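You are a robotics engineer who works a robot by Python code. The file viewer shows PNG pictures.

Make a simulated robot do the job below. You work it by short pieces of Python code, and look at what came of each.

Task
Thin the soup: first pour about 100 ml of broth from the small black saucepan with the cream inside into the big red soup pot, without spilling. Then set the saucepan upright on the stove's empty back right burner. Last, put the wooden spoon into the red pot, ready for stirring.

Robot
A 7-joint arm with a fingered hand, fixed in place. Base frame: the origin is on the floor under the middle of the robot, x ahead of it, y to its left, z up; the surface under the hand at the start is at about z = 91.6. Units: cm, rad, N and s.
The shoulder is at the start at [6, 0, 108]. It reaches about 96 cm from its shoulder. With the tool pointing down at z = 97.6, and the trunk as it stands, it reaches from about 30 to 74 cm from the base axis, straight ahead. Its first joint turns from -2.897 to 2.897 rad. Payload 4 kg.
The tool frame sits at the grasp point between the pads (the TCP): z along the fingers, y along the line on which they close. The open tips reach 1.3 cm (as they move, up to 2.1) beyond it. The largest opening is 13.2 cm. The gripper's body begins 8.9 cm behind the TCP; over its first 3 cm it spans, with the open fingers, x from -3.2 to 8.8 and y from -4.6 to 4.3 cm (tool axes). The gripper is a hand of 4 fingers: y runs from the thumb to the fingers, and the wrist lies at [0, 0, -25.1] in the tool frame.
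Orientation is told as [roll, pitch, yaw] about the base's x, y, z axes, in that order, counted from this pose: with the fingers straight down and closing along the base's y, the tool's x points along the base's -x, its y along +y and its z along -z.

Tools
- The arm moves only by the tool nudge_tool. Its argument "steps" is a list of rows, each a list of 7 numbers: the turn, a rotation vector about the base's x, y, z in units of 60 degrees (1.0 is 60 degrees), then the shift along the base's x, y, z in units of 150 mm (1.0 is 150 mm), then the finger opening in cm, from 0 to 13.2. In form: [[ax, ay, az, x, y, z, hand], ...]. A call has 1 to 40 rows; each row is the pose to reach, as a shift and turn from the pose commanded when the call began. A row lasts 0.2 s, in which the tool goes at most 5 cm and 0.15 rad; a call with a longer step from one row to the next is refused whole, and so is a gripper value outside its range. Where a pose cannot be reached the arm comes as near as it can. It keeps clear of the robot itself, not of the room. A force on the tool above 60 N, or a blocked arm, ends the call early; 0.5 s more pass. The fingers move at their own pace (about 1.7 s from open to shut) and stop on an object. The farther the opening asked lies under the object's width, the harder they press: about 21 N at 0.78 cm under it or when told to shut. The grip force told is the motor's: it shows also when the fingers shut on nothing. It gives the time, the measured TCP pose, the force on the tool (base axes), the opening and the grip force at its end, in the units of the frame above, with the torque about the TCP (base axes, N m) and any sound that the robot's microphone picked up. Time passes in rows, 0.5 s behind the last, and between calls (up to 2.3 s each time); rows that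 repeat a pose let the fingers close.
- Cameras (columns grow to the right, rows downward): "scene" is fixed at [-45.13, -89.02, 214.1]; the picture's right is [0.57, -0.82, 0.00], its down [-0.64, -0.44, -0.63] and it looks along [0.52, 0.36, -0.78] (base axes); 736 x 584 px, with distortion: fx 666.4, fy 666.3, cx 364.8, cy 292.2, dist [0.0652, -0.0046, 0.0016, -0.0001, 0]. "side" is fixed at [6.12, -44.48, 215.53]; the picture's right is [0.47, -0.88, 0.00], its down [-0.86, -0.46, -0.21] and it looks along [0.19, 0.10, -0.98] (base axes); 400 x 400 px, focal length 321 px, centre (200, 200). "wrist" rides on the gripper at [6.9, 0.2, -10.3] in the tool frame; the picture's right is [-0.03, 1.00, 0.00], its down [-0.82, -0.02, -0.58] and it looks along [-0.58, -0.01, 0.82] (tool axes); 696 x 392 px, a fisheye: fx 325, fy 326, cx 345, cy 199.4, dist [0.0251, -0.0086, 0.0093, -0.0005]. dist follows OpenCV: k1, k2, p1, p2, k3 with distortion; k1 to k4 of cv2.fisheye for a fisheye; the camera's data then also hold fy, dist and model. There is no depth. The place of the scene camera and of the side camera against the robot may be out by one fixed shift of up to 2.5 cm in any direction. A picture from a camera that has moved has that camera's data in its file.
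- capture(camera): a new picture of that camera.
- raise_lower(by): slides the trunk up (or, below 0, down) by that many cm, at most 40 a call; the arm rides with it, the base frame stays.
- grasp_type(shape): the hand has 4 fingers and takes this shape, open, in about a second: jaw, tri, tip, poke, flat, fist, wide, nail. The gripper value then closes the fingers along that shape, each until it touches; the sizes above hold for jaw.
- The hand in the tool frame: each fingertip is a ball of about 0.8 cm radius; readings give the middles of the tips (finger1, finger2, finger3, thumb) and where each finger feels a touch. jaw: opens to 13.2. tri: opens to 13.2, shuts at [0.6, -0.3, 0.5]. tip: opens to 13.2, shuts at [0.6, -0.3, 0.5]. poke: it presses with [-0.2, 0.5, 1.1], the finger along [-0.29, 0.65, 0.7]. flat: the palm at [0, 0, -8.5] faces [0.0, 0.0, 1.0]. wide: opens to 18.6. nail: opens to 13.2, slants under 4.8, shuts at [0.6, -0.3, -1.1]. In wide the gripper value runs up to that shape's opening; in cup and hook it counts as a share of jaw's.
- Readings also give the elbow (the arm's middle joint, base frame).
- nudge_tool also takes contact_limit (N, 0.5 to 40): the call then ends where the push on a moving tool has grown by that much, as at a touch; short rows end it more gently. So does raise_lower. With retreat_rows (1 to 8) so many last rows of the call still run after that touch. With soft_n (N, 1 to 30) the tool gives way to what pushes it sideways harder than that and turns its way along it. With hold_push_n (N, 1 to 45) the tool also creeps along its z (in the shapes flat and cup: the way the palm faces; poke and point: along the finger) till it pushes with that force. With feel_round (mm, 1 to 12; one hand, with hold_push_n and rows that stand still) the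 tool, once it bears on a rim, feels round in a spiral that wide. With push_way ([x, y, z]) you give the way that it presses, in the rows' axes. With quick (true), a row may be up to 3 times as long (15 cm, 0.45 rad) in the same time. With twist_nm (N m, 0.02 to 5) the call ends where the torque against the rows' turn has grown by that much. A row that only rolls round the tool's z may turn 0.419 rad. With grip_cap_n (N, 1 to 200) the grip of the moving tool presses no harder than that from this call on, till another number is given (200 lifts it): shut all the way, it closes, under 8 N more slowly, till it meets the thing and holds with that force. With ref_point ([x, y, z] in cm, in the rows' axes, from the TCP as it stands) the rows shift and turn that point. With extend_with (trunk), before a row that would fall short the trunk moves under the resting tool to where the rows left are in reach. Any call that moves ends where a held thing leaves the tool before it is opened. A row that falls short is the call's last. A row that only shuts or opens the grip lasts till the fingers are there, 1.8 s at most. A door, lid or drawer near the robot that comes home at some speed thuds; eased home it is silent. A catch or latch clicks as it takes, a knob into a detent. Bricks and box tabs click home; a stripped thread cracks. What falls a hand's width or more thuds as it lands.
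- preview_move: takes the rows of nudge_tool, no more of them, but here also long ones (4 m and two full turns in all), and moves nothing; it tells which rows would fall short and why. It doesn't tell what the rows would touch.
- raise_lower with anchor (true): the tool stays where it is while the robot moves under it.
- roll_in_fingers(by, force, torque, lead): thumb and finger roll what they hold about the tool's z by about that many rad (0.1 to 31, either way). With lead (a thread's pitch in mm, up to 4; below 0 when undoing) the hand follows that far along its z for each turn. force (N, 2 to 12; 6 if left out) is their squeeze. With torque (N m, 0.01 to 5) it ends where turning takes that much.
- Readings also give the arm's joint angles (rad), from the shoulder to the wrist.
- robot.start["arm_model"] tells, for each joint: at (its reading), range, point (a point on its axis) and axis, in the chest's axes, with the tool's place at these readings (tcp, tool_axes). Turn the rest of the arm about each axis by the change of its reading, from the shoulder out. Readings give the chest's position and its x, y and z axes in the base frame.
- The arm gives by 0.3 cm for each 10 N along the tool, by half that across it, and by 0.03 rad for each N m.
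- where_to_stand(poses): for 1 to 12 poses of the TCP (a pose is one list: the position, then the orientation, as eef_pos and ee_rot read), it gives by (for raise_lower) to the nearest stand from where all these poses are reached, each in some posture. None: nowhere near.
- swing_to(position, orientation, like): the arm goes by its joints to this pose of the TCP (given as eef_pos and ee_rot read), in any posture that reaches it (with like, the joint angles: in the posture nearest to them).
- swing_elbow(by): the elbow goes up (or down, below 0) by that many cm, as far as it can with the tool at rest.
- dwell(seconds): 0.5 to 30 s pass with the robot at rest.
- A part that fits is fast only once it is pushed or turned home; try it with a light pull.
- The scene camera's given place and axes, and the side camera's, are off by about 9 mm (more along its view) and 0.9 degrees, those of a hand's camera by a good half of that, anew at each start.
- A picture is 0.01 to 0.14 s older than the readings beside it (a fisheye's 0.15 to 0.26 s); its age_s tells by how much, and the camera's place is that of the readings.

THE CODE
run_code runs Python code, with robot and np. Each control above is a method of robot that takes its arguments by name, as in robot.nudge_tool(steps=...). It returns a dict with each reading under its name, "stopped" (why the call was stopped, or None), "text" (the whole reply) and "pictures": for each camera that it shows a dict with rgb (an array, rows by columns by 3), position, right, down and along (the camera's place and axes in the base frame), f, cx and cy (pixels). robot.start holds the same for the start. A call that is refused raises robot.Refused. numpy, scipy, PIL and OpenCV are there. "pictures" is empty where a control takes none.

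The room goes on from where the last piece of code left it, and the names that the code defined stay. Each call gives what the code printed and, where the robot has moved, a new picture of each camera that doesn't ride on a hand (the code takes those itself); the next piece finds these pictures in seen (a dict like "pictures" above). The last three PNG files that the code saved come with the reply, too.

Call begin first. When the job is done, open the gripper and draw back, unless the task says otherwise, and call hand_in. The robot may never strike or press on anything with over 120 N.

Request:
begin()

```text
The code runs in /workdir/runs/start0.
clock: 0.0
eef_pos: [39.34, -12.49, 132.21]
ee_rot: [0.0, 0.002, 0.001]
wrist_force: [0.0, 0.4, 0.2]
ft_torque: [0.0, 0.02, -0.01]
gripper_width: 13.18
grasp_force: 0.1
shape: jaw
fingertips: [[1.76, 7.41, 0.51], [-1.8, 7.38, 0.46], [-1.77, -7.43, 0.47], [1.77, -7.33, 0.53]]
joint angles: [0.473, 0.031, 0.122, 1.262, -0.003, 1.848, -1.923]
elbow: [10.88, -2.01, 144.8]
trunk travel left (down, up): [-52.5, 6.5]
chest position: [-0.03, 0.07, 107.99]
chest axes: [[1.0, 0.0002, -0.0001], [-0.0002, 1.0, 0.0], [0.0001, 0.0, 1.0]]
at 0 s; pictures: scene, side
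```

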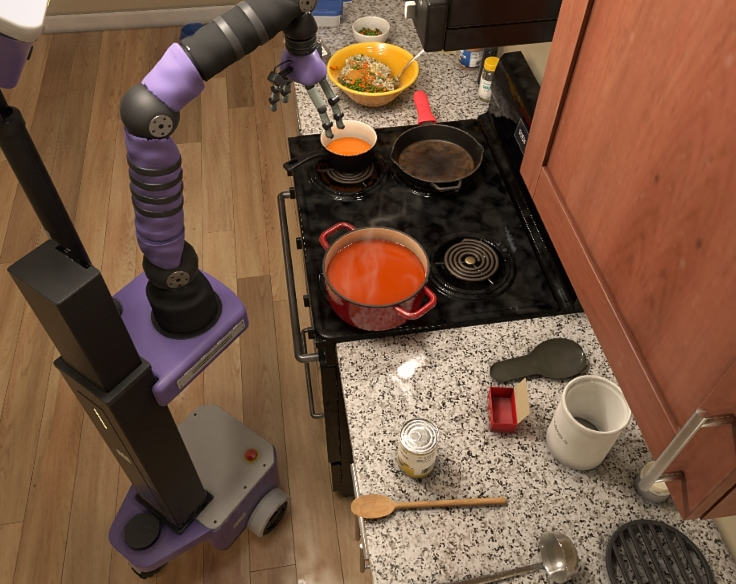

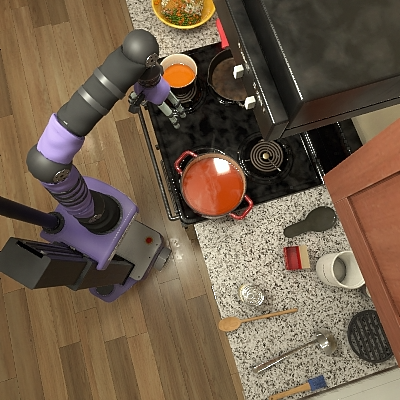

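```python
import numpy as np, cv2
from PIL import Image
print(robot.start.keys())
for k,v in robot.start.items():
    if k not in('pictures',): print(k, v)
for n,p in robot.start['pictures'].items():
    print(n,{k:v for k,v in p.items() if k!='rgb'})
w=robot.capture(camera='wrist')
print(w['text'])
print({k:v for k,v in w['pictures']['wrist'].items() if k!='rgb'})
Image.fromarray(w['pictures']['wrist']['rgb']).resize((1392,784),Image.LANCZOS).save('w.png')
s=robot.start['pictures']['scene']['rgb']
Image.fromarray(s[80:360,250:560]).resize((1240,1120),Image.LANCZOS).save('s.png')
s=robot.start['pictures']['side']['rgb']
Image.fromarray(s).resize((1200,1200),Image.LANCZOS).save('d.png')
```

```text
dict_keys(['stopped', 'text', 'clock', 'eef_pos', 'ee_rot', 'wrist_force', 'ft_torque', 'gripper_width', 'grasp_force', 'shape', 'fingertips', 'joint angles', 'elbow', 'trunk travel left (down, up)', 'chest position', 'chest axes', 'pictures', 'arm_model'])
stopped None
text clock: 0.0
eef_pos: [39.34, -12.49, 132.21]
ee_rot: [0.0, 0.002, 0.001]
wrist_force: [0.0, 0.4, 0.2]
ft_torque: [0.0, 0.02, -0.01]
gripper_width: 13.18
grasp_force: 0.1
shape: jaw
fingertips: [[1.76, 7.41, 0.51], [-1.8, 7.38, 0.46], [-1.77, -7.43, 0.47], [1.77, -7.33, 0.53]]
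joint angles: [0.473, 0.031, 0.122, 1.262, -0.003, 1.848, -1.923]
elbow: [10.88, -2.01, 144.8]
trunk travel left (down, up): [-52.5, 6.5]
chest position: [-0.03, 0.07, 107.99]
chest axes: [[1.0, 0.0002, -0.0001], [-0.0002, 1.0, 0.0], [0.0001, 0.0, 1.0]]
clock 0.0
eef_pos [39.34, -12.49, 132.21]
ee_rot [0.0, 0.002, 0.001]
wrist_force [0.0, 0.4, 0.2]
ft_torque [0.0, 0.02, -0.01]
gripper_width 13.18
grasp_force 0.1
shape jaw
fingertips [[1.76, 7.41, 0.51], [-1.8, 7.38, 0.46], [-1.77, -7.43, 0.47], [1.77, -7.33, 0.53]]
joint angles [0.473, 0.031, 0.122, 1.262, -0.003, 1.848, -1.923]
elbow [10.88, -2.01, 144.8]
trunk travel left (down, up) [-52.5, 6.5]
chest position [-0.03, 0.07, 107.99]
chest axes [[1.0, 0.0002, -0.0001], [-0.0002, 1.0, 0.0], [0.0001, 0.0, 1.0]]
arm_model {'at': [0.47333, 0.03159, 0.12165, 1.2624, -0.00384, 1.84778, -1.9237], 'range': [[-2.86234, 2.86234], [-1.46608, 2.05949], [-2.56563, 2.56563], [0.03491, 2.56563], [-2.86234, 2.86234], [-2.00713, 2.00713], [-3.00197, 3.00197]], 'point': [[5.99, 0.0, -16.54], [5.99, 0.0, 0.02], [6.3, -0.16, 11.1], [10.54, -1.83, 36.85], [19.11, -5.0, 43.35], [39.39, -12.47, 49.5], [39.39, -12.47, 42.5]], 'axis': [[0.0001, 0.0, -1.0], [0.4559, 0.89, 0.0001], [0.028, -0.0144, 0.9995], [0.3447, 0.9387, 0.0039], [0.9025, -0.3325, 0.2736], [0.3457, 0.9384, 0.0002], [0.0002, 0.0001, -1.0]], 'slides': [False, False, False, False, False, False, False], 'tcp': [39.4, -12.47, 24.36], 'tool_axes': [[-1.0, 0.0, -0.0002], [0.0, 1.0, 0.0001], [0.0002, 0.0001, -1.0]]}
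scene {'position': array([-45.13, -89.02, 214.1 ]), 'right': array([ 0.5666, -0.824 ,  0.    ]), 'down': array([-0.6409, -0.4407, -0.6286]), 'along': array([ 0.5179,  0.3561, -0.7778]), 'f': 666.4, 'cx': 364.8, 'cy': 292.2, 'fy': 666.3, 'dist': array([ 0.0652, -0.0046,  0.0016, -0.0001,  0.    ]), 'model': 'radial', 'age_s': 0.042}
wrist {'position': array([ 32.47, -12.28, 142.56]), 'right': array([0.0248, 0.9997, 0.0014]), 'down': array([ 0.8154, -0.021 ,  0.5785]), 'along': array([ 0.5784, -0.0132, -0.8157]), 'f': 325.0, 'cx': 345.0, 'cy': 199.4, 'fy': 326.0, 'dist': array([ 0.0251, -0.0086,  0.0093, -0.0005]), 'model': 'fisheye', 'age_s': 0.245}
side {'position': array([  6.12, -44.48, 215.53]), 'right': array([ 0.4712, -0.882 ,  0.    ]), 'down': array([-0.8614, -0.4601, -0.215 ]), 'along': array([ 0.1897,  0.1013, -0.9766]), 'f': 321.1, 'cx': 200.0, 'cy': 200.0, 'age_s': 0.024}
taken
{'position': array([ 32.47, -12.28, 142.56]), 'right': array([0.0248, 0.9997, 0.0014]), 'down': array([ 0.8154, -0.021 ,  0.5785]), 'along': array([ 0.5784, -0.0132, -0.8157]), 'f': 325.0, 'cx': 345.0, 'cy': 199.4, 'fy': 326.0, 'dist': array([ 0.0251, -0.0086,  0.0093, -0.0005]), 'model': 'fisheye', 'age_s': 0.245}
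at 0 s; pictures: w.png, s.png, d.png
```

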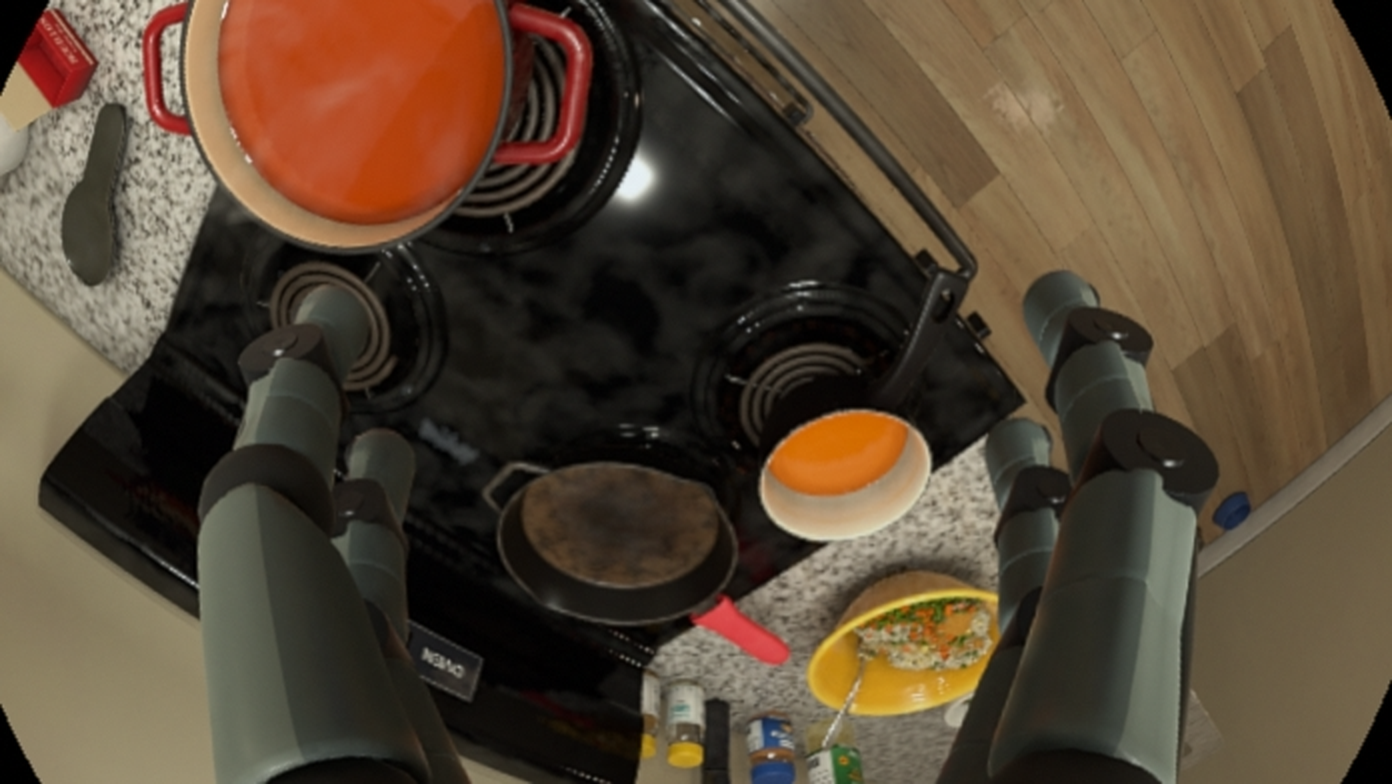

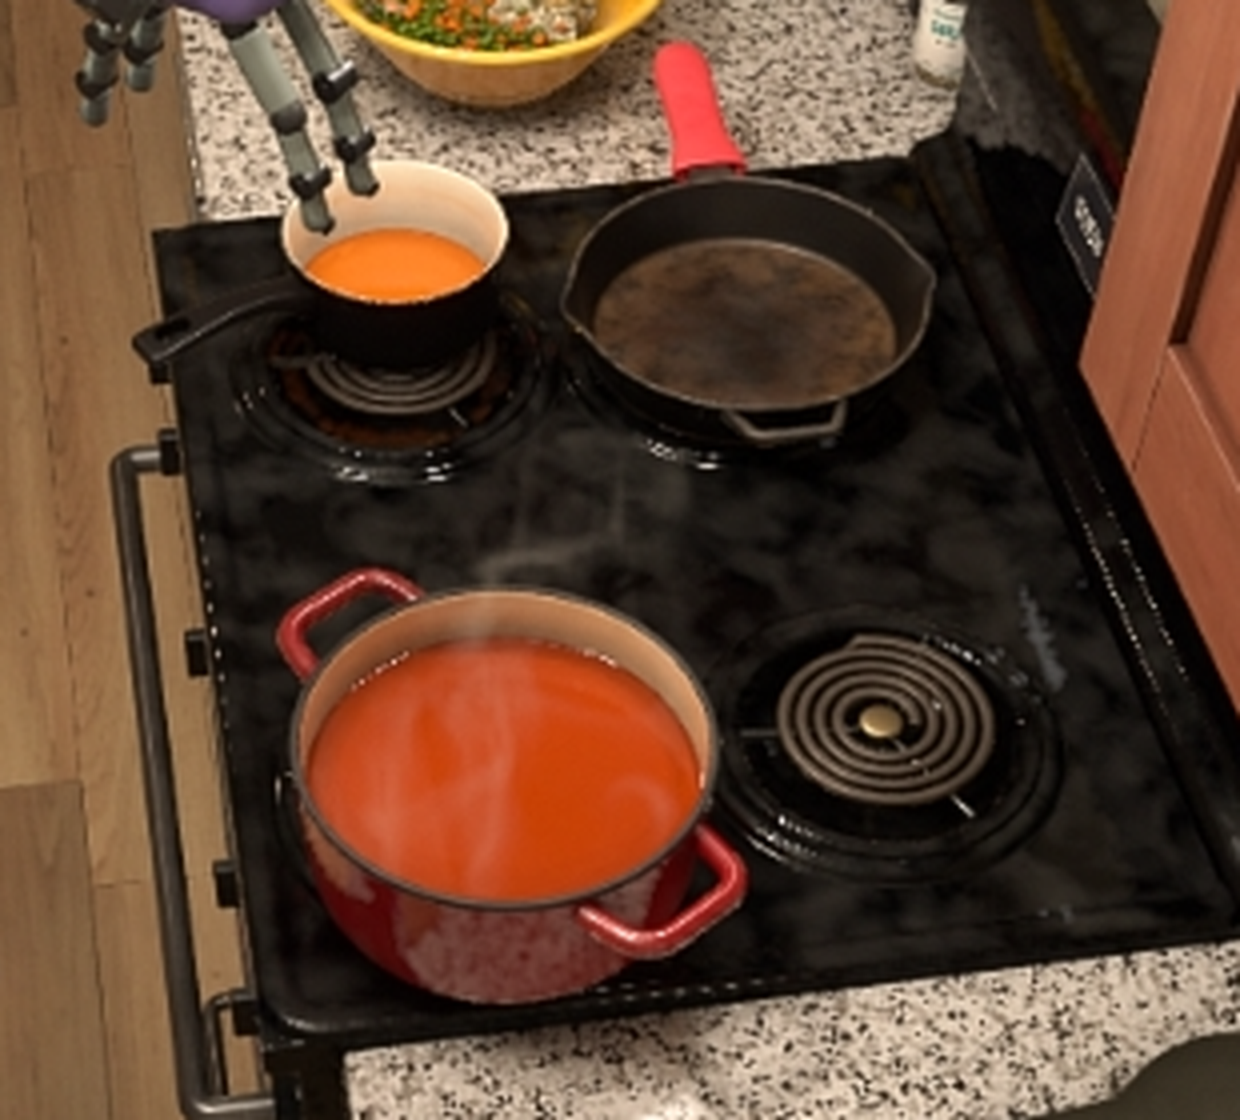

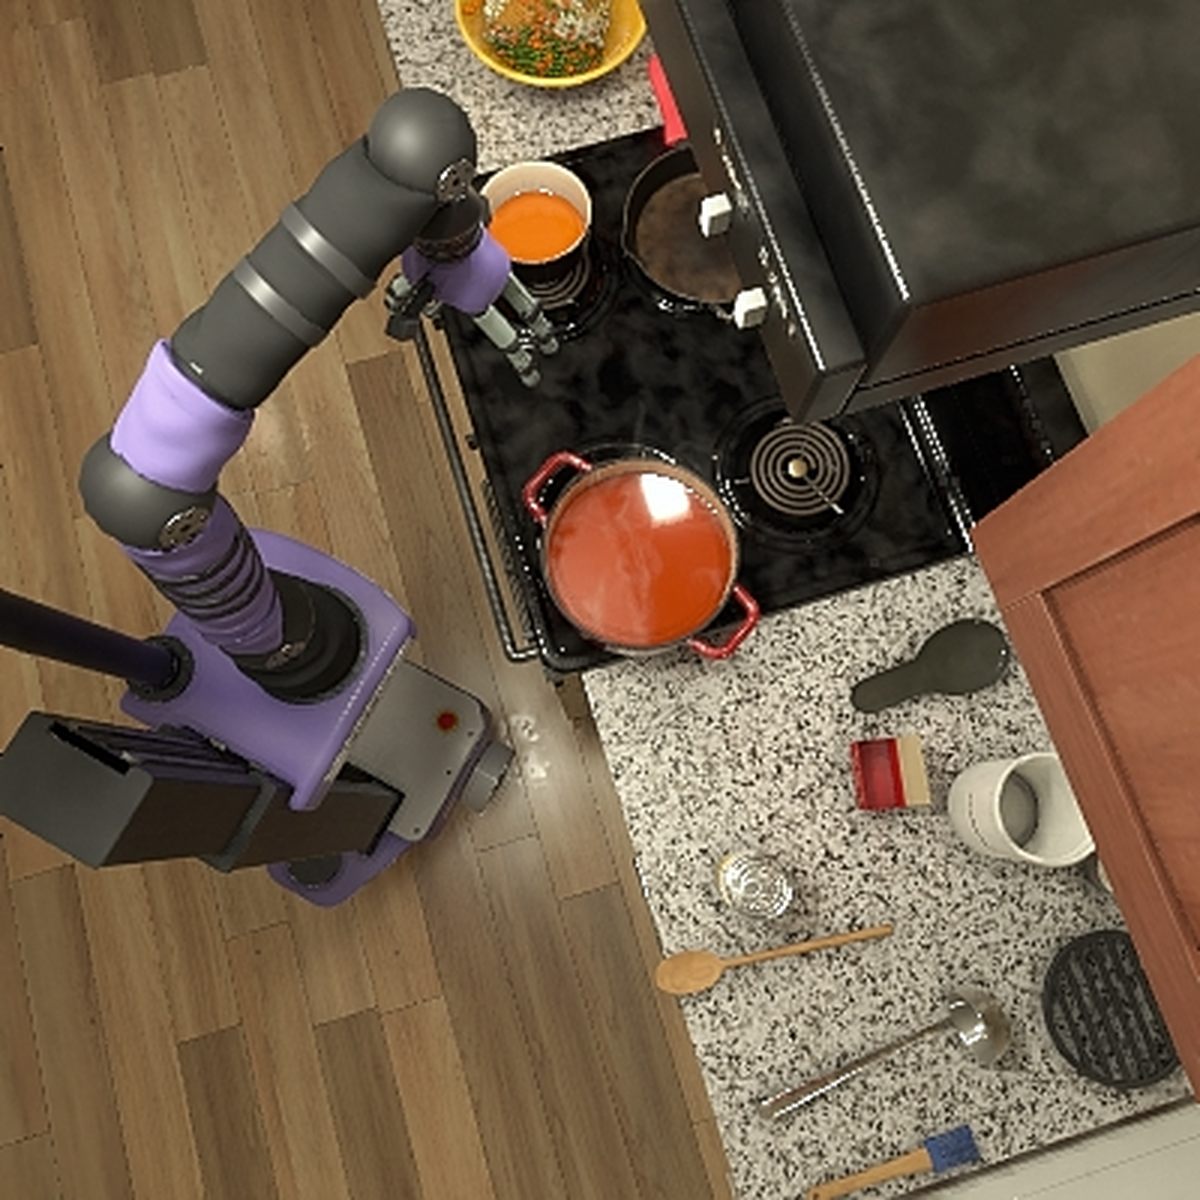

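```python
import numpy as np, cv2, pickle
from PIL import Image, ImageDraw
from scipy.spatial.transform import Rotation as Rot
from scipy.optimize import least_squares
np.set_printoptions(precision=3,suppress=True,linewidth=150)
def Kof(c): return np.array([[c['f'],0,c['cx']],[0,c.get('fy',c['f']),c['cy']],[0,0,1.]])
def Rof(c): return np.array([c['right'],c['down'],c['along']])
def ray(c,uv):
    uv=np.atleast_2d(np.array(uv,float)); K=Kof(c)
    if c.get('model')=='fisheye':
        x=(uv[:,0]-K[0,2])/K[0,0]; y=(uv[:,1]-K[1,2])/K[1,1]; rd=np.hypot(x,y)+1e-12
        th=rd.copy(); k=c['dist']
        for i in range(20): th=rd/(1+k[0]*th**2+k[1]*th**4+k[2]*th**6+k[3]*th**8)
        d=np.c_[np.sin(th)*x/rd,np.sin(th)*y/rd,np.cos(th)]
    else:
        n=cv2.undistortPoints(uv.reshape(-1,1,2),K,np.array(c.get('dist',np.zeros(5)),float)).reshape(-1,2)
        d=np.c_[n,np.ones(len(n))]
    d=d@Rof(c); return d/np.linalg.norm(d,axis=1,keepdims=True)
def proj(c,P):
    P=np.atleast_2d(np.array(P,float)); q=(P-c['position'])@Rof(c).T; K=Kof(c)
    if c.get('model')=='fisheye':
        r=np.hypot(q[:,0],q[:,1])+1e-12; th=np.arctan2(r,q[:,2]); k=c['dist']
        rd=th*(1+k[0]*th**2+k[1]*th**4+k[2]*th**6+k[3]*th**8)
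        return np.c_[K[0,0]*rd*q[:,0]/r+K[0,2],K[1,1]*rd*q[:,1]/r+K[1,2]]
    o,_=cv2.projectPoints(q,np.zeros(3),np.zeros(3),K,np.array(c.get('dist',np.zeros(5)),float)); return o.reshape(-1,2)
def onz(c,uv,z):
    d=ray(c,uv); t=(z-c['position'][2])/d[:,2]; return np.squeeze(c['position']+d*t[:,None])
def tri(obs):
    A=np.zeros((3,3));b=np.zeros(3);L=[]
    for c,uv in obs:
        d=ray(c,uv)[0];M=np.eye(3)-np.outer(d,d);A+=M;b+=M@c['position'];L.append((M,c['position']))
    p=np.linalg.solve(A,b); return p,[round(float(np.linalg.norm(M@(p-o))),2) for M,o in L]
S0=robot.start['pictures']['scene'];D0=robot.start['pictures']['side'];W0=w['pictures']['wrist']
def sc(u,v): return (250+(u+.5)/4-.5,80+(v+.5)/4-.5)
def dd(u,v): return ((u+.5)/3-.5,(v+.5)/3-.5)
def ww(u,v): return ((u+.5)/2-.5,(v+.5)/2-.5)
print('burner',tri([(S0,sc(881,720)),(D0,dd(797,467))]), onz(S0,sc(881,720),93),onz(D0,dd(797,467),93))
print('pan rim',tri([(S0,sc(396,232)),(D0,dd(536,213)),(W0,ww(845,474))]))
print('pot rim',tri([(S0,sc(505,748)),(D0,dd(640,557))]))
print('handle end',tri([(S0,sc(143,350)),(W0,ww(955,275))]))
print('red handle',tri([(S0,sc(678,48)),(W0,ww(783,655)),(D0,dd(655,58))]))
print('spoon', onz(S0,(352,506),92),onz(S0,(507,501),92),onz(D0,dd(655,977),92),onz(D0,dd(892,930),92))
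print('hood corner', tri([(S0,(428,50)),(D0,dd(803,422))]),tri([(S0,(410,10)),(D0,dd(750,305))]))
print('cab', tri([(S0,(521,170)),(D0,dd(975,525))]))
for n,p in [('stove fl',(155,232)),('fr',(275,1040)),('bl',(915,150)),('br',(1240,935))]: print(n,onz(S0,sc(*p),91.6))
```

```text
burner (array([ 60.824, -47.021,  89.255]), [0.87, 0.87]) [ 58.354 -48.835  93.   ] [ 58.591 -46.312  93.   ]
pan rim (array([75.241,  1.41 , 95.844]), [1.87, 1.34, 0.58])
pot rim (array([ 35.751, -35.153, 102.68 ]), [1.02, 1.02])
handle end (array([53.587,  6.338, 98.594]), [1.84, 1.84])
red handle (array([106.23 ,  -2.24 ,  95.532]), [2.12, 0.82, 2.1])
spoon [ -7.283 -60.111  92.   ] [  9.966 -83.324  92.   ] [ -7.871 -59.358  92.   ] [ 10.572 -82.394  92.   ]
hood corner (array([ 33.71 , -45.049, 159.335]), [0.91, 0.91]) (array([ 38.121, -38.9  , 161.573]), [1.0, 1.0])
cab (array([ 41.577, -61.104, 138.856]), [0.33, 0.33])
stove fl [71.355 17.935 91.6  ]
fr [ 19.345 -32.108  91.6  ]
bl [110.943 -22.789  91.6  ]
br [ 56.618 -73.252  91.6  ]
at 0 s; pictures: none, as the robot has not moved
```

```python
R0=np.diag([-1.,1,-1])
def Rrpy(r): return Rot.from_euler('xyz',r).as_matrix()@R0
def rpy(R): return Rot.from_matrix(R@R0.T).as_euler('xyz')
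def Rv(v): return Rot.from_rotvec(v).as_matrix()
def Rz(a): return Rv([0,0,a])
ST={'last':robot.start,'p':np.array(robot.start['eef_pos']),'R':Rrpy(robot.start['ee_rot']),'g':13.2}
def meas(r=None):
    r=r or ST['last']; return np.array(r['eef_pos']),Rrpy(r['ee_rot'])
def show(r):
    print('t',r.get('clock'),'pos',r['eef_pos'],'rot',r['ee_rot'],'F',r['wrist_force'],'T',r['ft_torque'],'w',r['gripper_width'],'gf',r['grasp_force'],'stop',r['stopped'])
def rows_of(poses,p0=None,Rr=None):
    p0=ST['p'] if p0 is None else p0; Rr=ST['R'] if Rr is None else Rr
    return [list(map(float,list(Rot.from_matrix(R@Rr.T).as_rotvec()/(np.pi/3))+list((np.array(p)-p0)/15)+[g])) for p,R,g in poses]
def run(poses,verbose=True,**kw):
    r=None
    for i in range(0,len(poses),40):
        ch=poses[i:i+40]
        r=robot.nudge_tool(steps=rows_of(ch),**kw); ST['last']=r
        ST['g']=ch[-1][2]
        if r['stopped']:
            ST['p'],ST['R']=meas(r); print(r['text']); return r
        ST['p'],ST['R']=np.array(ch[-1][0],float),ch[-1][1]
    if verbose: show(r)
    return r
def path(p,R=None,g=None,ds=2.5,da=0.08,smooth=True,p0=None,Ra=None,nmin=1):
    p0=ST['p'] if p0 is None else np.array(p0,float); Ra=ST['R'] if Ra is None else Ra
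    p=np.array(p,float); R=Ra if R is None else R; g=ST['g'] if g is None else g
    rv=Rot.from_matrix(R@Ra.T).as_rotvec()
    k=1.57 if smooth else 1
    n=max(nmin,int(np.ceil(k*max(np.linalg.norm(p-p0)/ds,np.linalg.norm(rv)/da))))
    s=np.arange(1,n+1)/n
    if smooth: s=(1-np.cos(np.pi*s))/2
    return [(p0+(p-p0)*t,Rv(rv*t)@Ra,g) for t in s]
def go(p,R=None,g=None,ds=3.5,da=0.12,smooth=True,**kw): return run(path(p,R,g,ds,da,smooth),**kw)
def sync(r): ST['last']=r; ST['p'],ST['R']=meas(r); show(r)
V={}
def cap(name,cam='wrist'):
    c=robot.capture(camera=cam)['pictures'][cam]; c['tp'],c['tR']=meas(); V[name]=c; return c
def save(c,fn,k=2,box=None,gam=1.0):
    im=c['rgb'] if isinstance(c,dict) else c
    if box: im=im[box[1]:box[3],box[0]:box[2]]
    if gam!=1: im=(255*(im/255.)**gam).astype(np.uint8)
    Image.fromarray(im).resize((int(im.shape[1]*k),int(im.shape[0]*k)),Image.BICUBIC).save(fn)
V['w0']=W0; W0['tp'],W0['tR']=meas()
r=go([52,6,124],R0); print(r['pictures'].keys()); robot.dwell(seconds=0.5)
save(cap('w1'),'w1.png',gam=.7)
r=go([66,8,120],R0); robot.dwell(seconds=0.5)
save(cap('w2'),'w2.png',gam=.7); print(r['text'])
```

```text
t 2.6 pos [52.09, 6.05, 124.16] rot [0.0, 0.002, 0.001] F [-0.6, -0.1, 0.7] T [0.01, 0.0, -0.01] w 13.18 gf 0.0 stop None
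dict_keys([])
t 5.2 pos [65.21, 7.89, 120.37] rot [0.006, -0.003, 0.003] F [-0.1, 0.3, 0.2] T [0.02, 0.02, 0.01] w 13.18 gf 0.0 stop None
clock: 5.2
eef_pos: [65.21, 7.89, 120.37]
ee_rot: [0.006, -0.003, 0.003]
wrist_force: [-0.1, 0.3, 0.2]
ft_torque: [0.02, 0.02, 0.01]
gripper_width: 13.18
grasp_force: 0.0
shape: jaw
fingertips: [[1.76, 7.41, 0.51], [-1.8, 7.38, 0.46], [-1.77, -7.43, 0.47], [1.77, -7.33, 0.53]]
joint angles: [-0.115, 0.897, 0.119, 0.241, -0.096, 2.002, -1.424]
elbow: [36.91, 3.55, 128.25]
out of reach, approached as far as the arm can: row 7 (row 7: joint 6 at its end (1 is at the shoulder); short by 0.9 cm and 0.0 rad)
joints allow a turn about the tool's z of: [4.363, -1.571]
trunk travel left (down, up): [-52.5, 6.5]
chest position: [-0.03, 0.07, 108.03]
chest axes: [[1.0, 0.0002, -0.0001], [-0.0002, 1.0, 0.0], [0.0001, 0.0, 1.0]]
at 6 s; pictures: scene, side, w1.png, w2.png
```

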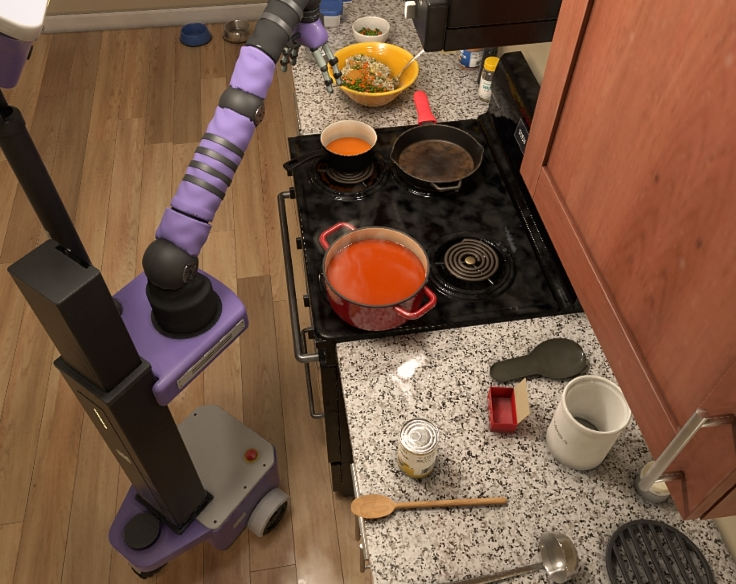

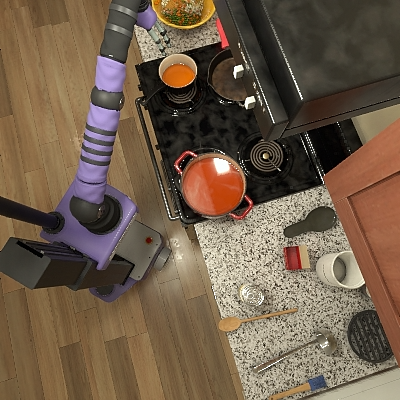

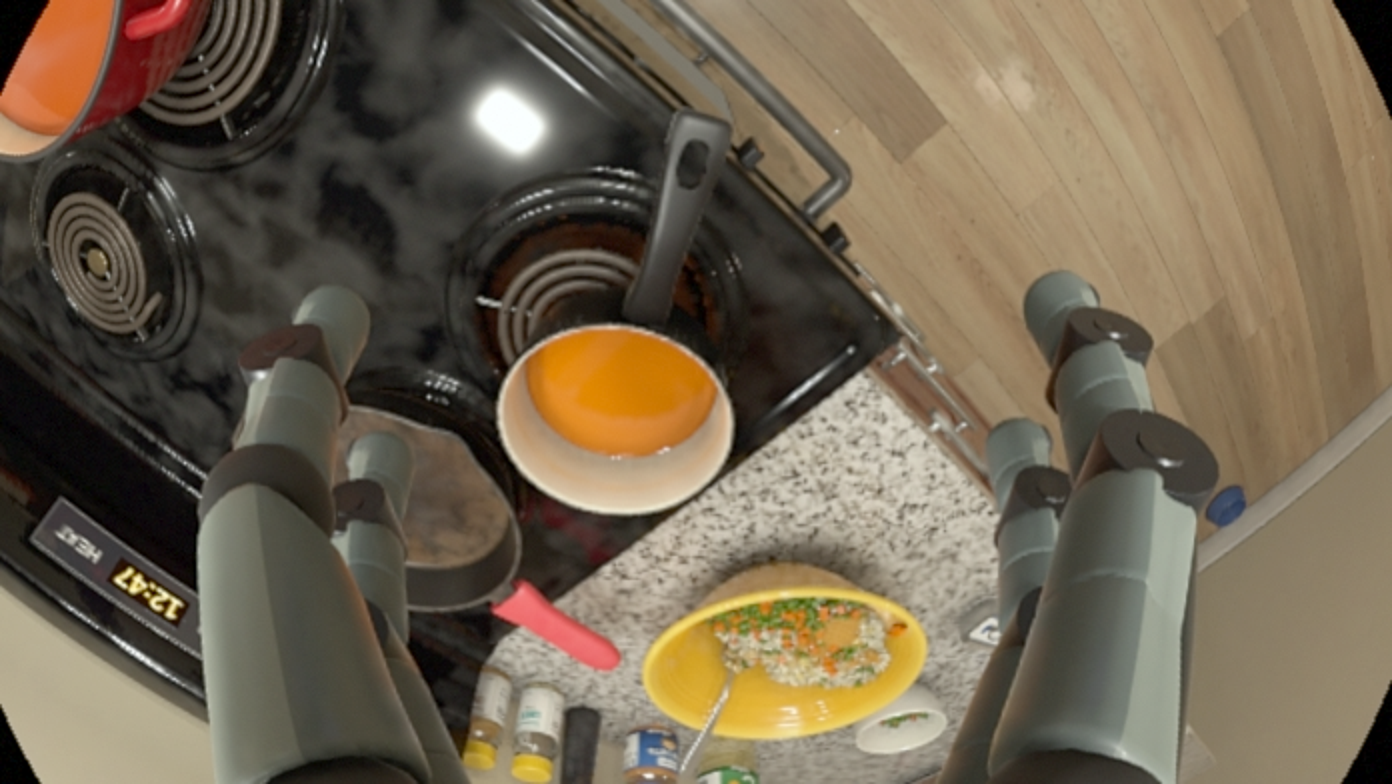

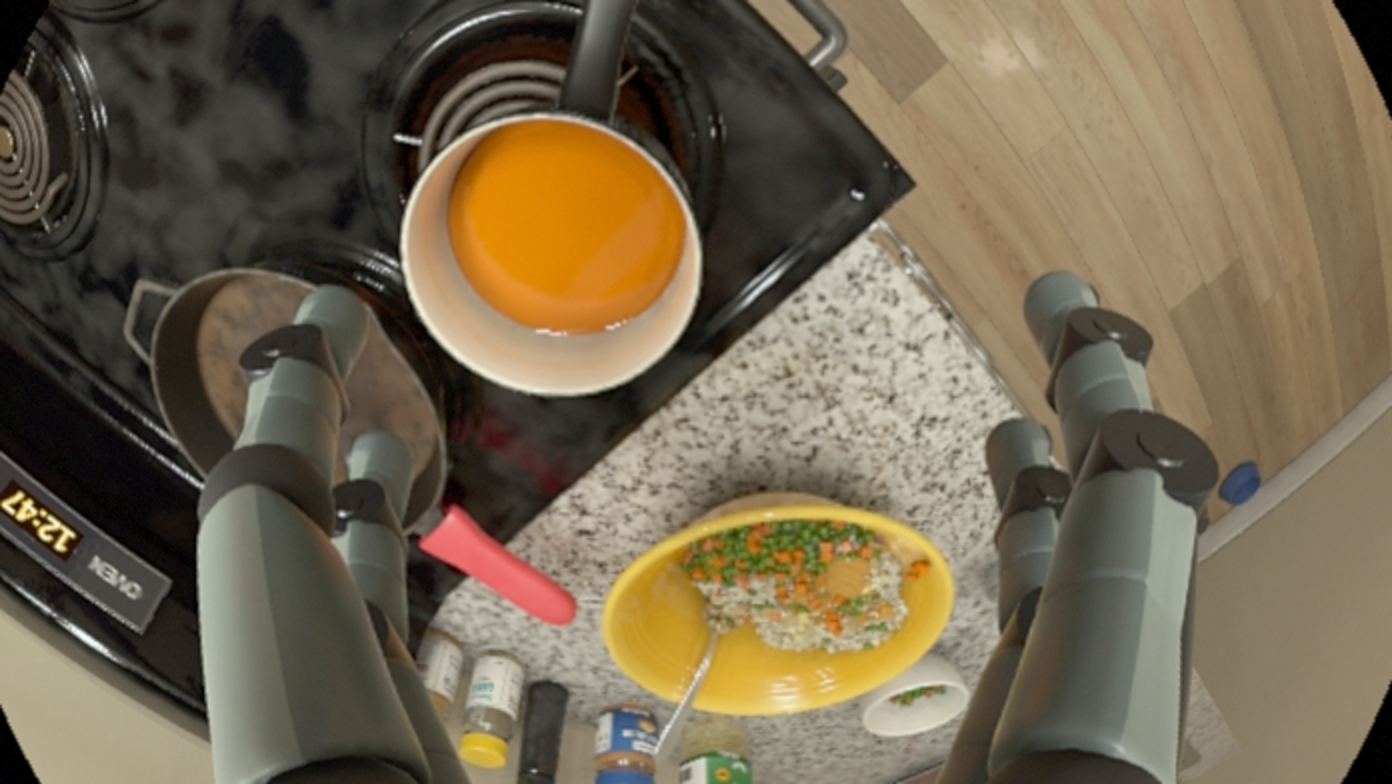

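```python
def run(poses,verbose=True,**kw):
    r=None
    for i in range(0,len(poses),40):
        ch=poses[i:i+40]
        r=robot.nudge_tool(steps=rows_of(ch),**kw); ST['last']=r
        ST['g']=ch[-1][2]
        odd=[l for l in r['text'].split('\n') if l.split(':')[0] not in ('clock','eef_pos','ee_rot','wrist_force','ft_torque','gripper_width','grasp_force','shape','fingertips','joint angles','elbow','trunk travel left (down, up)','chest position','chest axes') and not l.startswith('joints allow')]
        if odd: print('  !!',odd)
        if r['stopped'] or 'out of reach' in r['text']:
            ST['p'],ST['R']=meas(r); show(r); print('q',r['joint angles']); r['bad']=True; return r
        ST['p'],ST['R']=np.array(ch[-1][0],float),ch[-1][1]
    if verbose: show(r); print('   q',r['joint angles'],'elb',r['elbow'])
    return r
ST['p'],ST['R']=meas()
def view(name,p,R):
    r=go(p,R); ST['last']=robot.dwell(seconds=0.5); return cap(name)
view('w3',[56,4,114],R0)
view('w4',[58,12,116],Rrpy([0,0,-0.9]))
view('w5',[60,-2,118],Rrpy([0,0,0.9]))
for n in ('w3','w4','w5'): save(V[n],n+'.png',gam=.7)
```

```text
t 7.2 pos [55.86, 3.96, 114.01] rot [-0.008, 0.0, -0.008] F [-0.3, 0.6, 0.2] T [0.0, 0.04, 0.04] w 13.18 gf 0.1 stop None
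   q [0.058, 0.372, 0.199, 1.377, -0.079, 1.4, -1.422] elb [22.82, -0.48, 140.91]
t 10.4 pos [58.18, 12.02, 115.88] rot [-0.004, -0.004, -0.908] F [-1.1, -0.6, 0.2] T [0.0, -0.01, 0.0] w 13.18 gf 0.0 stop None
   q [-0.185, 0.478, 0.072, 1.148, -0.037, 1.518, -0.412] elb [25.79, 4.03, 139.19]
t 16.1 pos [60.14, -1.9, 117.93] rot [0.0, -0.004, 0.897] F [-0.6, -0.2, -0.4] T [0.0, 0.0, 0.0] w 13.18 gf 0.1 stop None
   q [0.241, 0.522, 0.368, 1.045, -0.178, 1.6, -2.393] elb [27.33, -4.03, 138.4]
at 17 s; pictures: scene, side, w3.png, w4.png, w5.png
```

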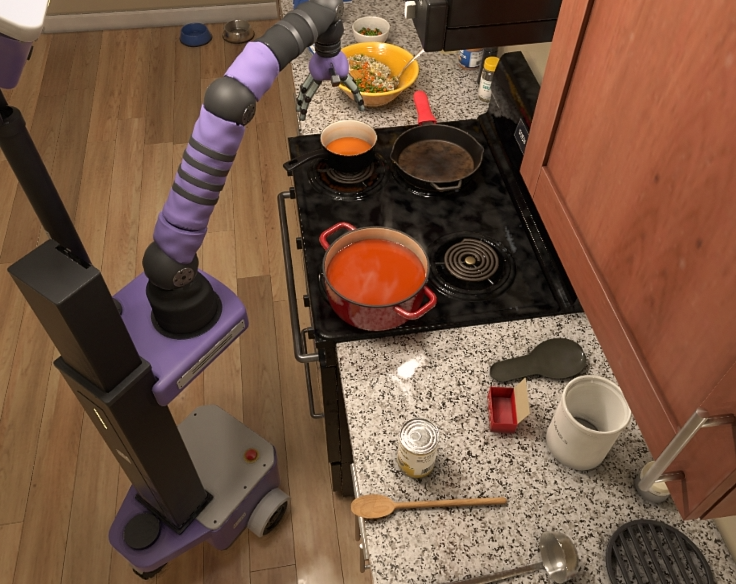

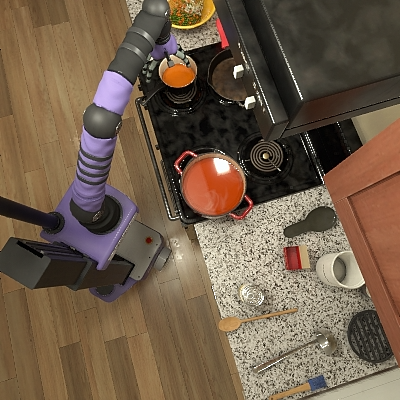

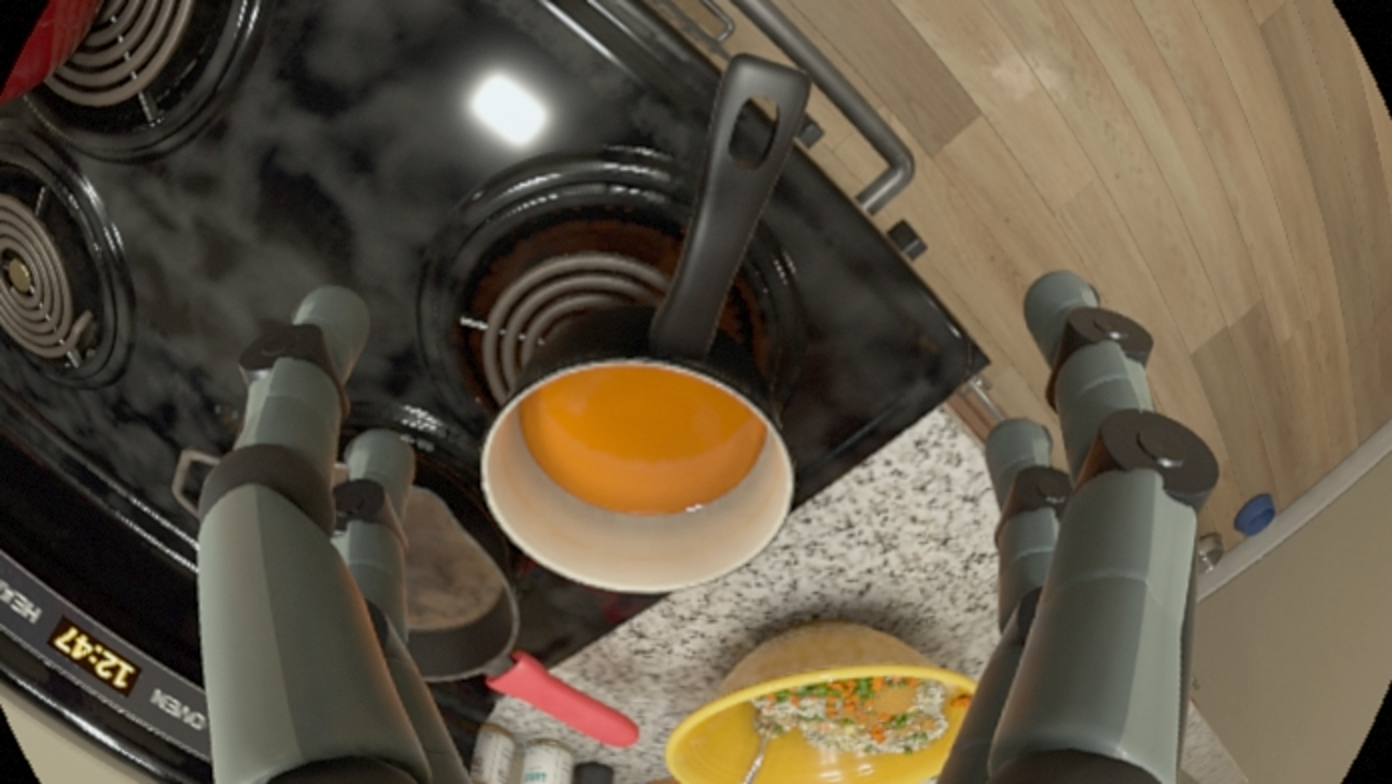

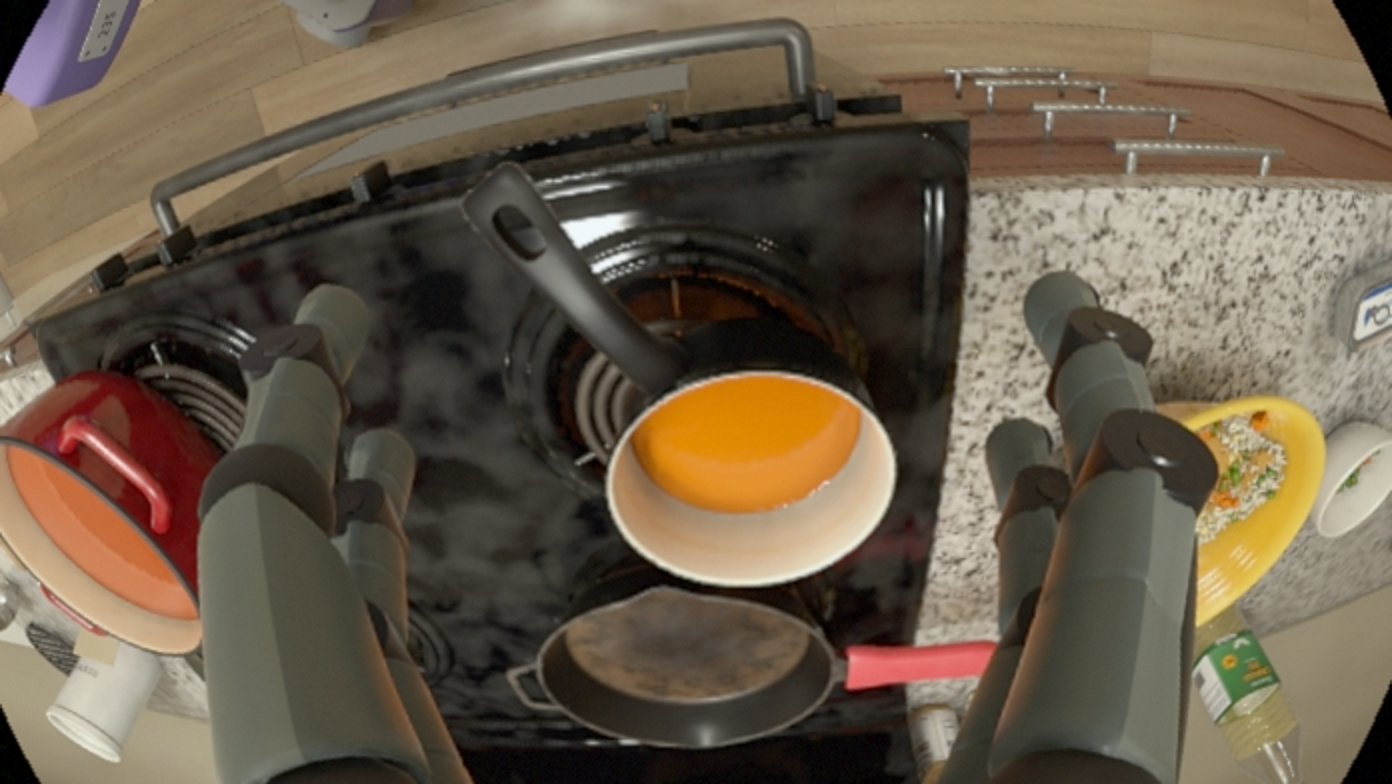

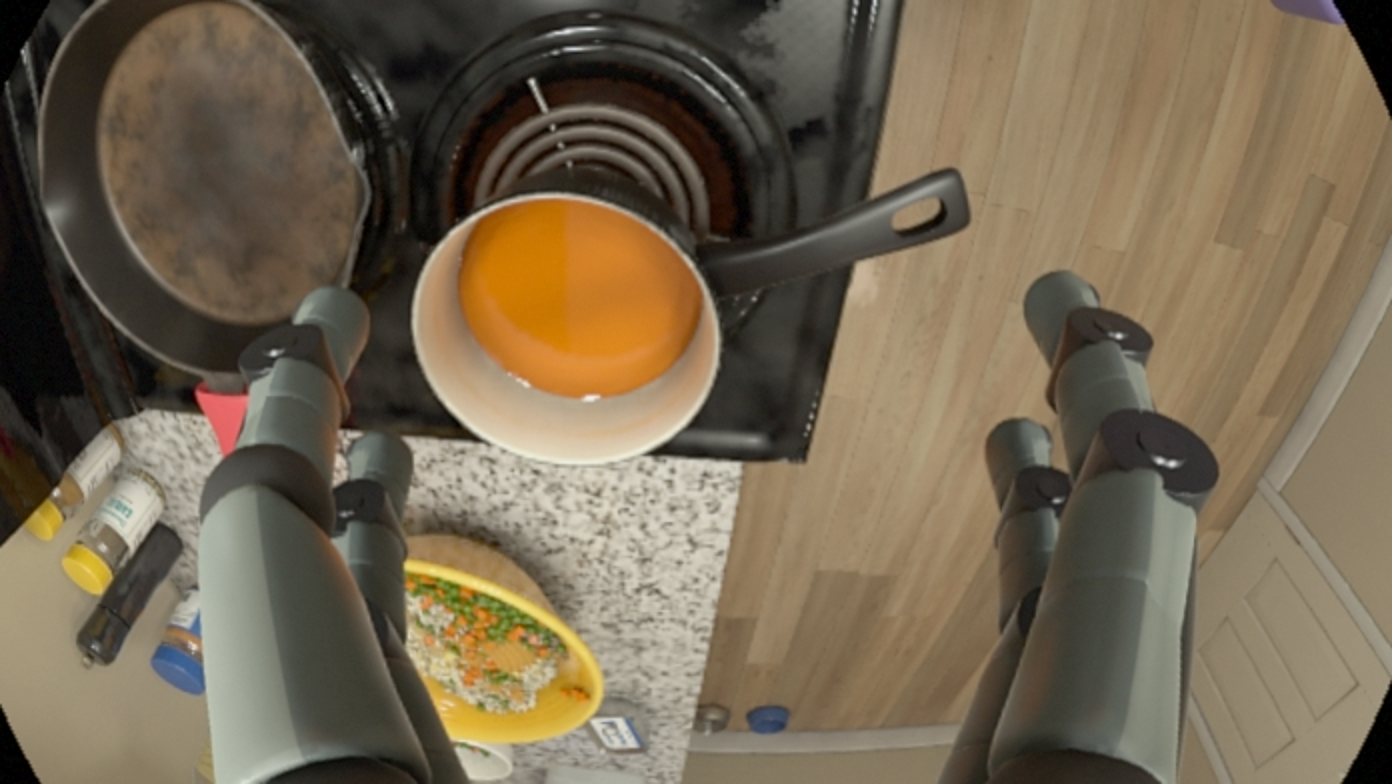

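```python
go([55,15,118],Rrpy([0,0,-0.3]))
tgt=([60,22,104],Rrpy([0,-0.8,-1.3]))
pv=robot.preview_move(steps=rows_of([(tgt[0],tgt[1],13.2)])); print(pv['text'])
```

```text
t 20.1 pos [55.18, 14.98, 117.91] rot [-0.008, -0.001, -0.308] F [-0.1, -0.5, -1.1] T [0.01, 0.04, 0.01] w 13.18 gf 0.1 stop None
   q [-0.161, 0.422, 0.216, 1.183, -0.094, 1.55, -0.901] elb [24.12, 3.72, 140.22]
every row is in reach
fingertips at the last pose, as now bent (base frame): [[66.9, 24.8, 102.3], [67.6, 22.4, 104.9], [53.3, 18.5, 104.9], [52.7, 20.9, 102.3]]
at 20 s; pictures: scene, side
```

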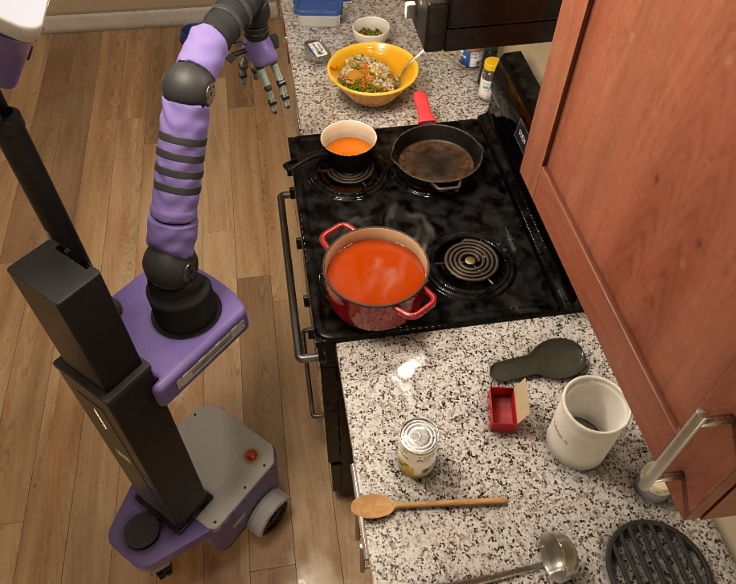

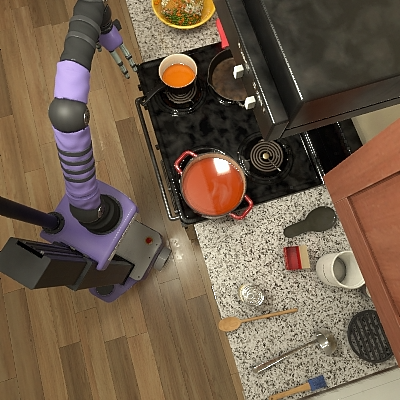

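```python
view('w6',*tgt)
go([55,15,118],Rrpy([0,0,-0.3]))
view('w7',[42,-20,122],Rrpy([0,0,-0.8]))
view('w8',[33,-30,122],Rrpy([0,0,-0.5]))
for n in ('w6','w7','w8'): save(V[n],n+'.png',gam=.7)
```

```text
t 23.9 pos [59.94, 21.93, 103.96] rot [-0.004, -0.8, -1.301] F [-0.8, -0.2, 0.3] T [0.01, -0.04, -0.01] w 13.18 gf 0.1 stop None
   q [-0.738, 0.874, -0.133, 1.037, -0.632, 1.576, 0.478] elb [29.27, 20.69, 129.14]
t 28.3 pos [55.01, 15.1, 117.95] rot [-0.005, -0.001, -0.301] F [-0.6, -1.2, 0.1] T [-0.04, 0.0, 0.01] w 13.18 gf 0.0 stop None
   q [-0.159, 0.415, 0.222, 1.192, -0.094, 1.543, -0.906] elb [23.75, 3.69, 140.27]
t 32.1 pos [41.97, -19.99, 121.77] rot [-0.007, 0.003, -0.802] F [0.4, 0.0, 0.0] T [0.0, 0.01, 0.0] w 13.18 gf 0.1 stop None
   q [0.389, 0.12, -0.129, 1.48, 0.01, 1.546, -1.288] elb [13.37, -3.71, 144.28]
t 34.4 pos [33.07, -30.07, 122.04] rot [-0.003, -0.005, -0.506] F [0.0, -0.1, 0.3] T [0.01, 0.04, -0.01] w 13.18 gf 0.0 stop None
   q [0.602, 0.093, -0.258, 1.513, 0.023, 1.534, -1.925] elb [11.06, -4.93, 144.49]
at 35 s; pictures: scene, side, w6.png, w7.png, w8.png
```

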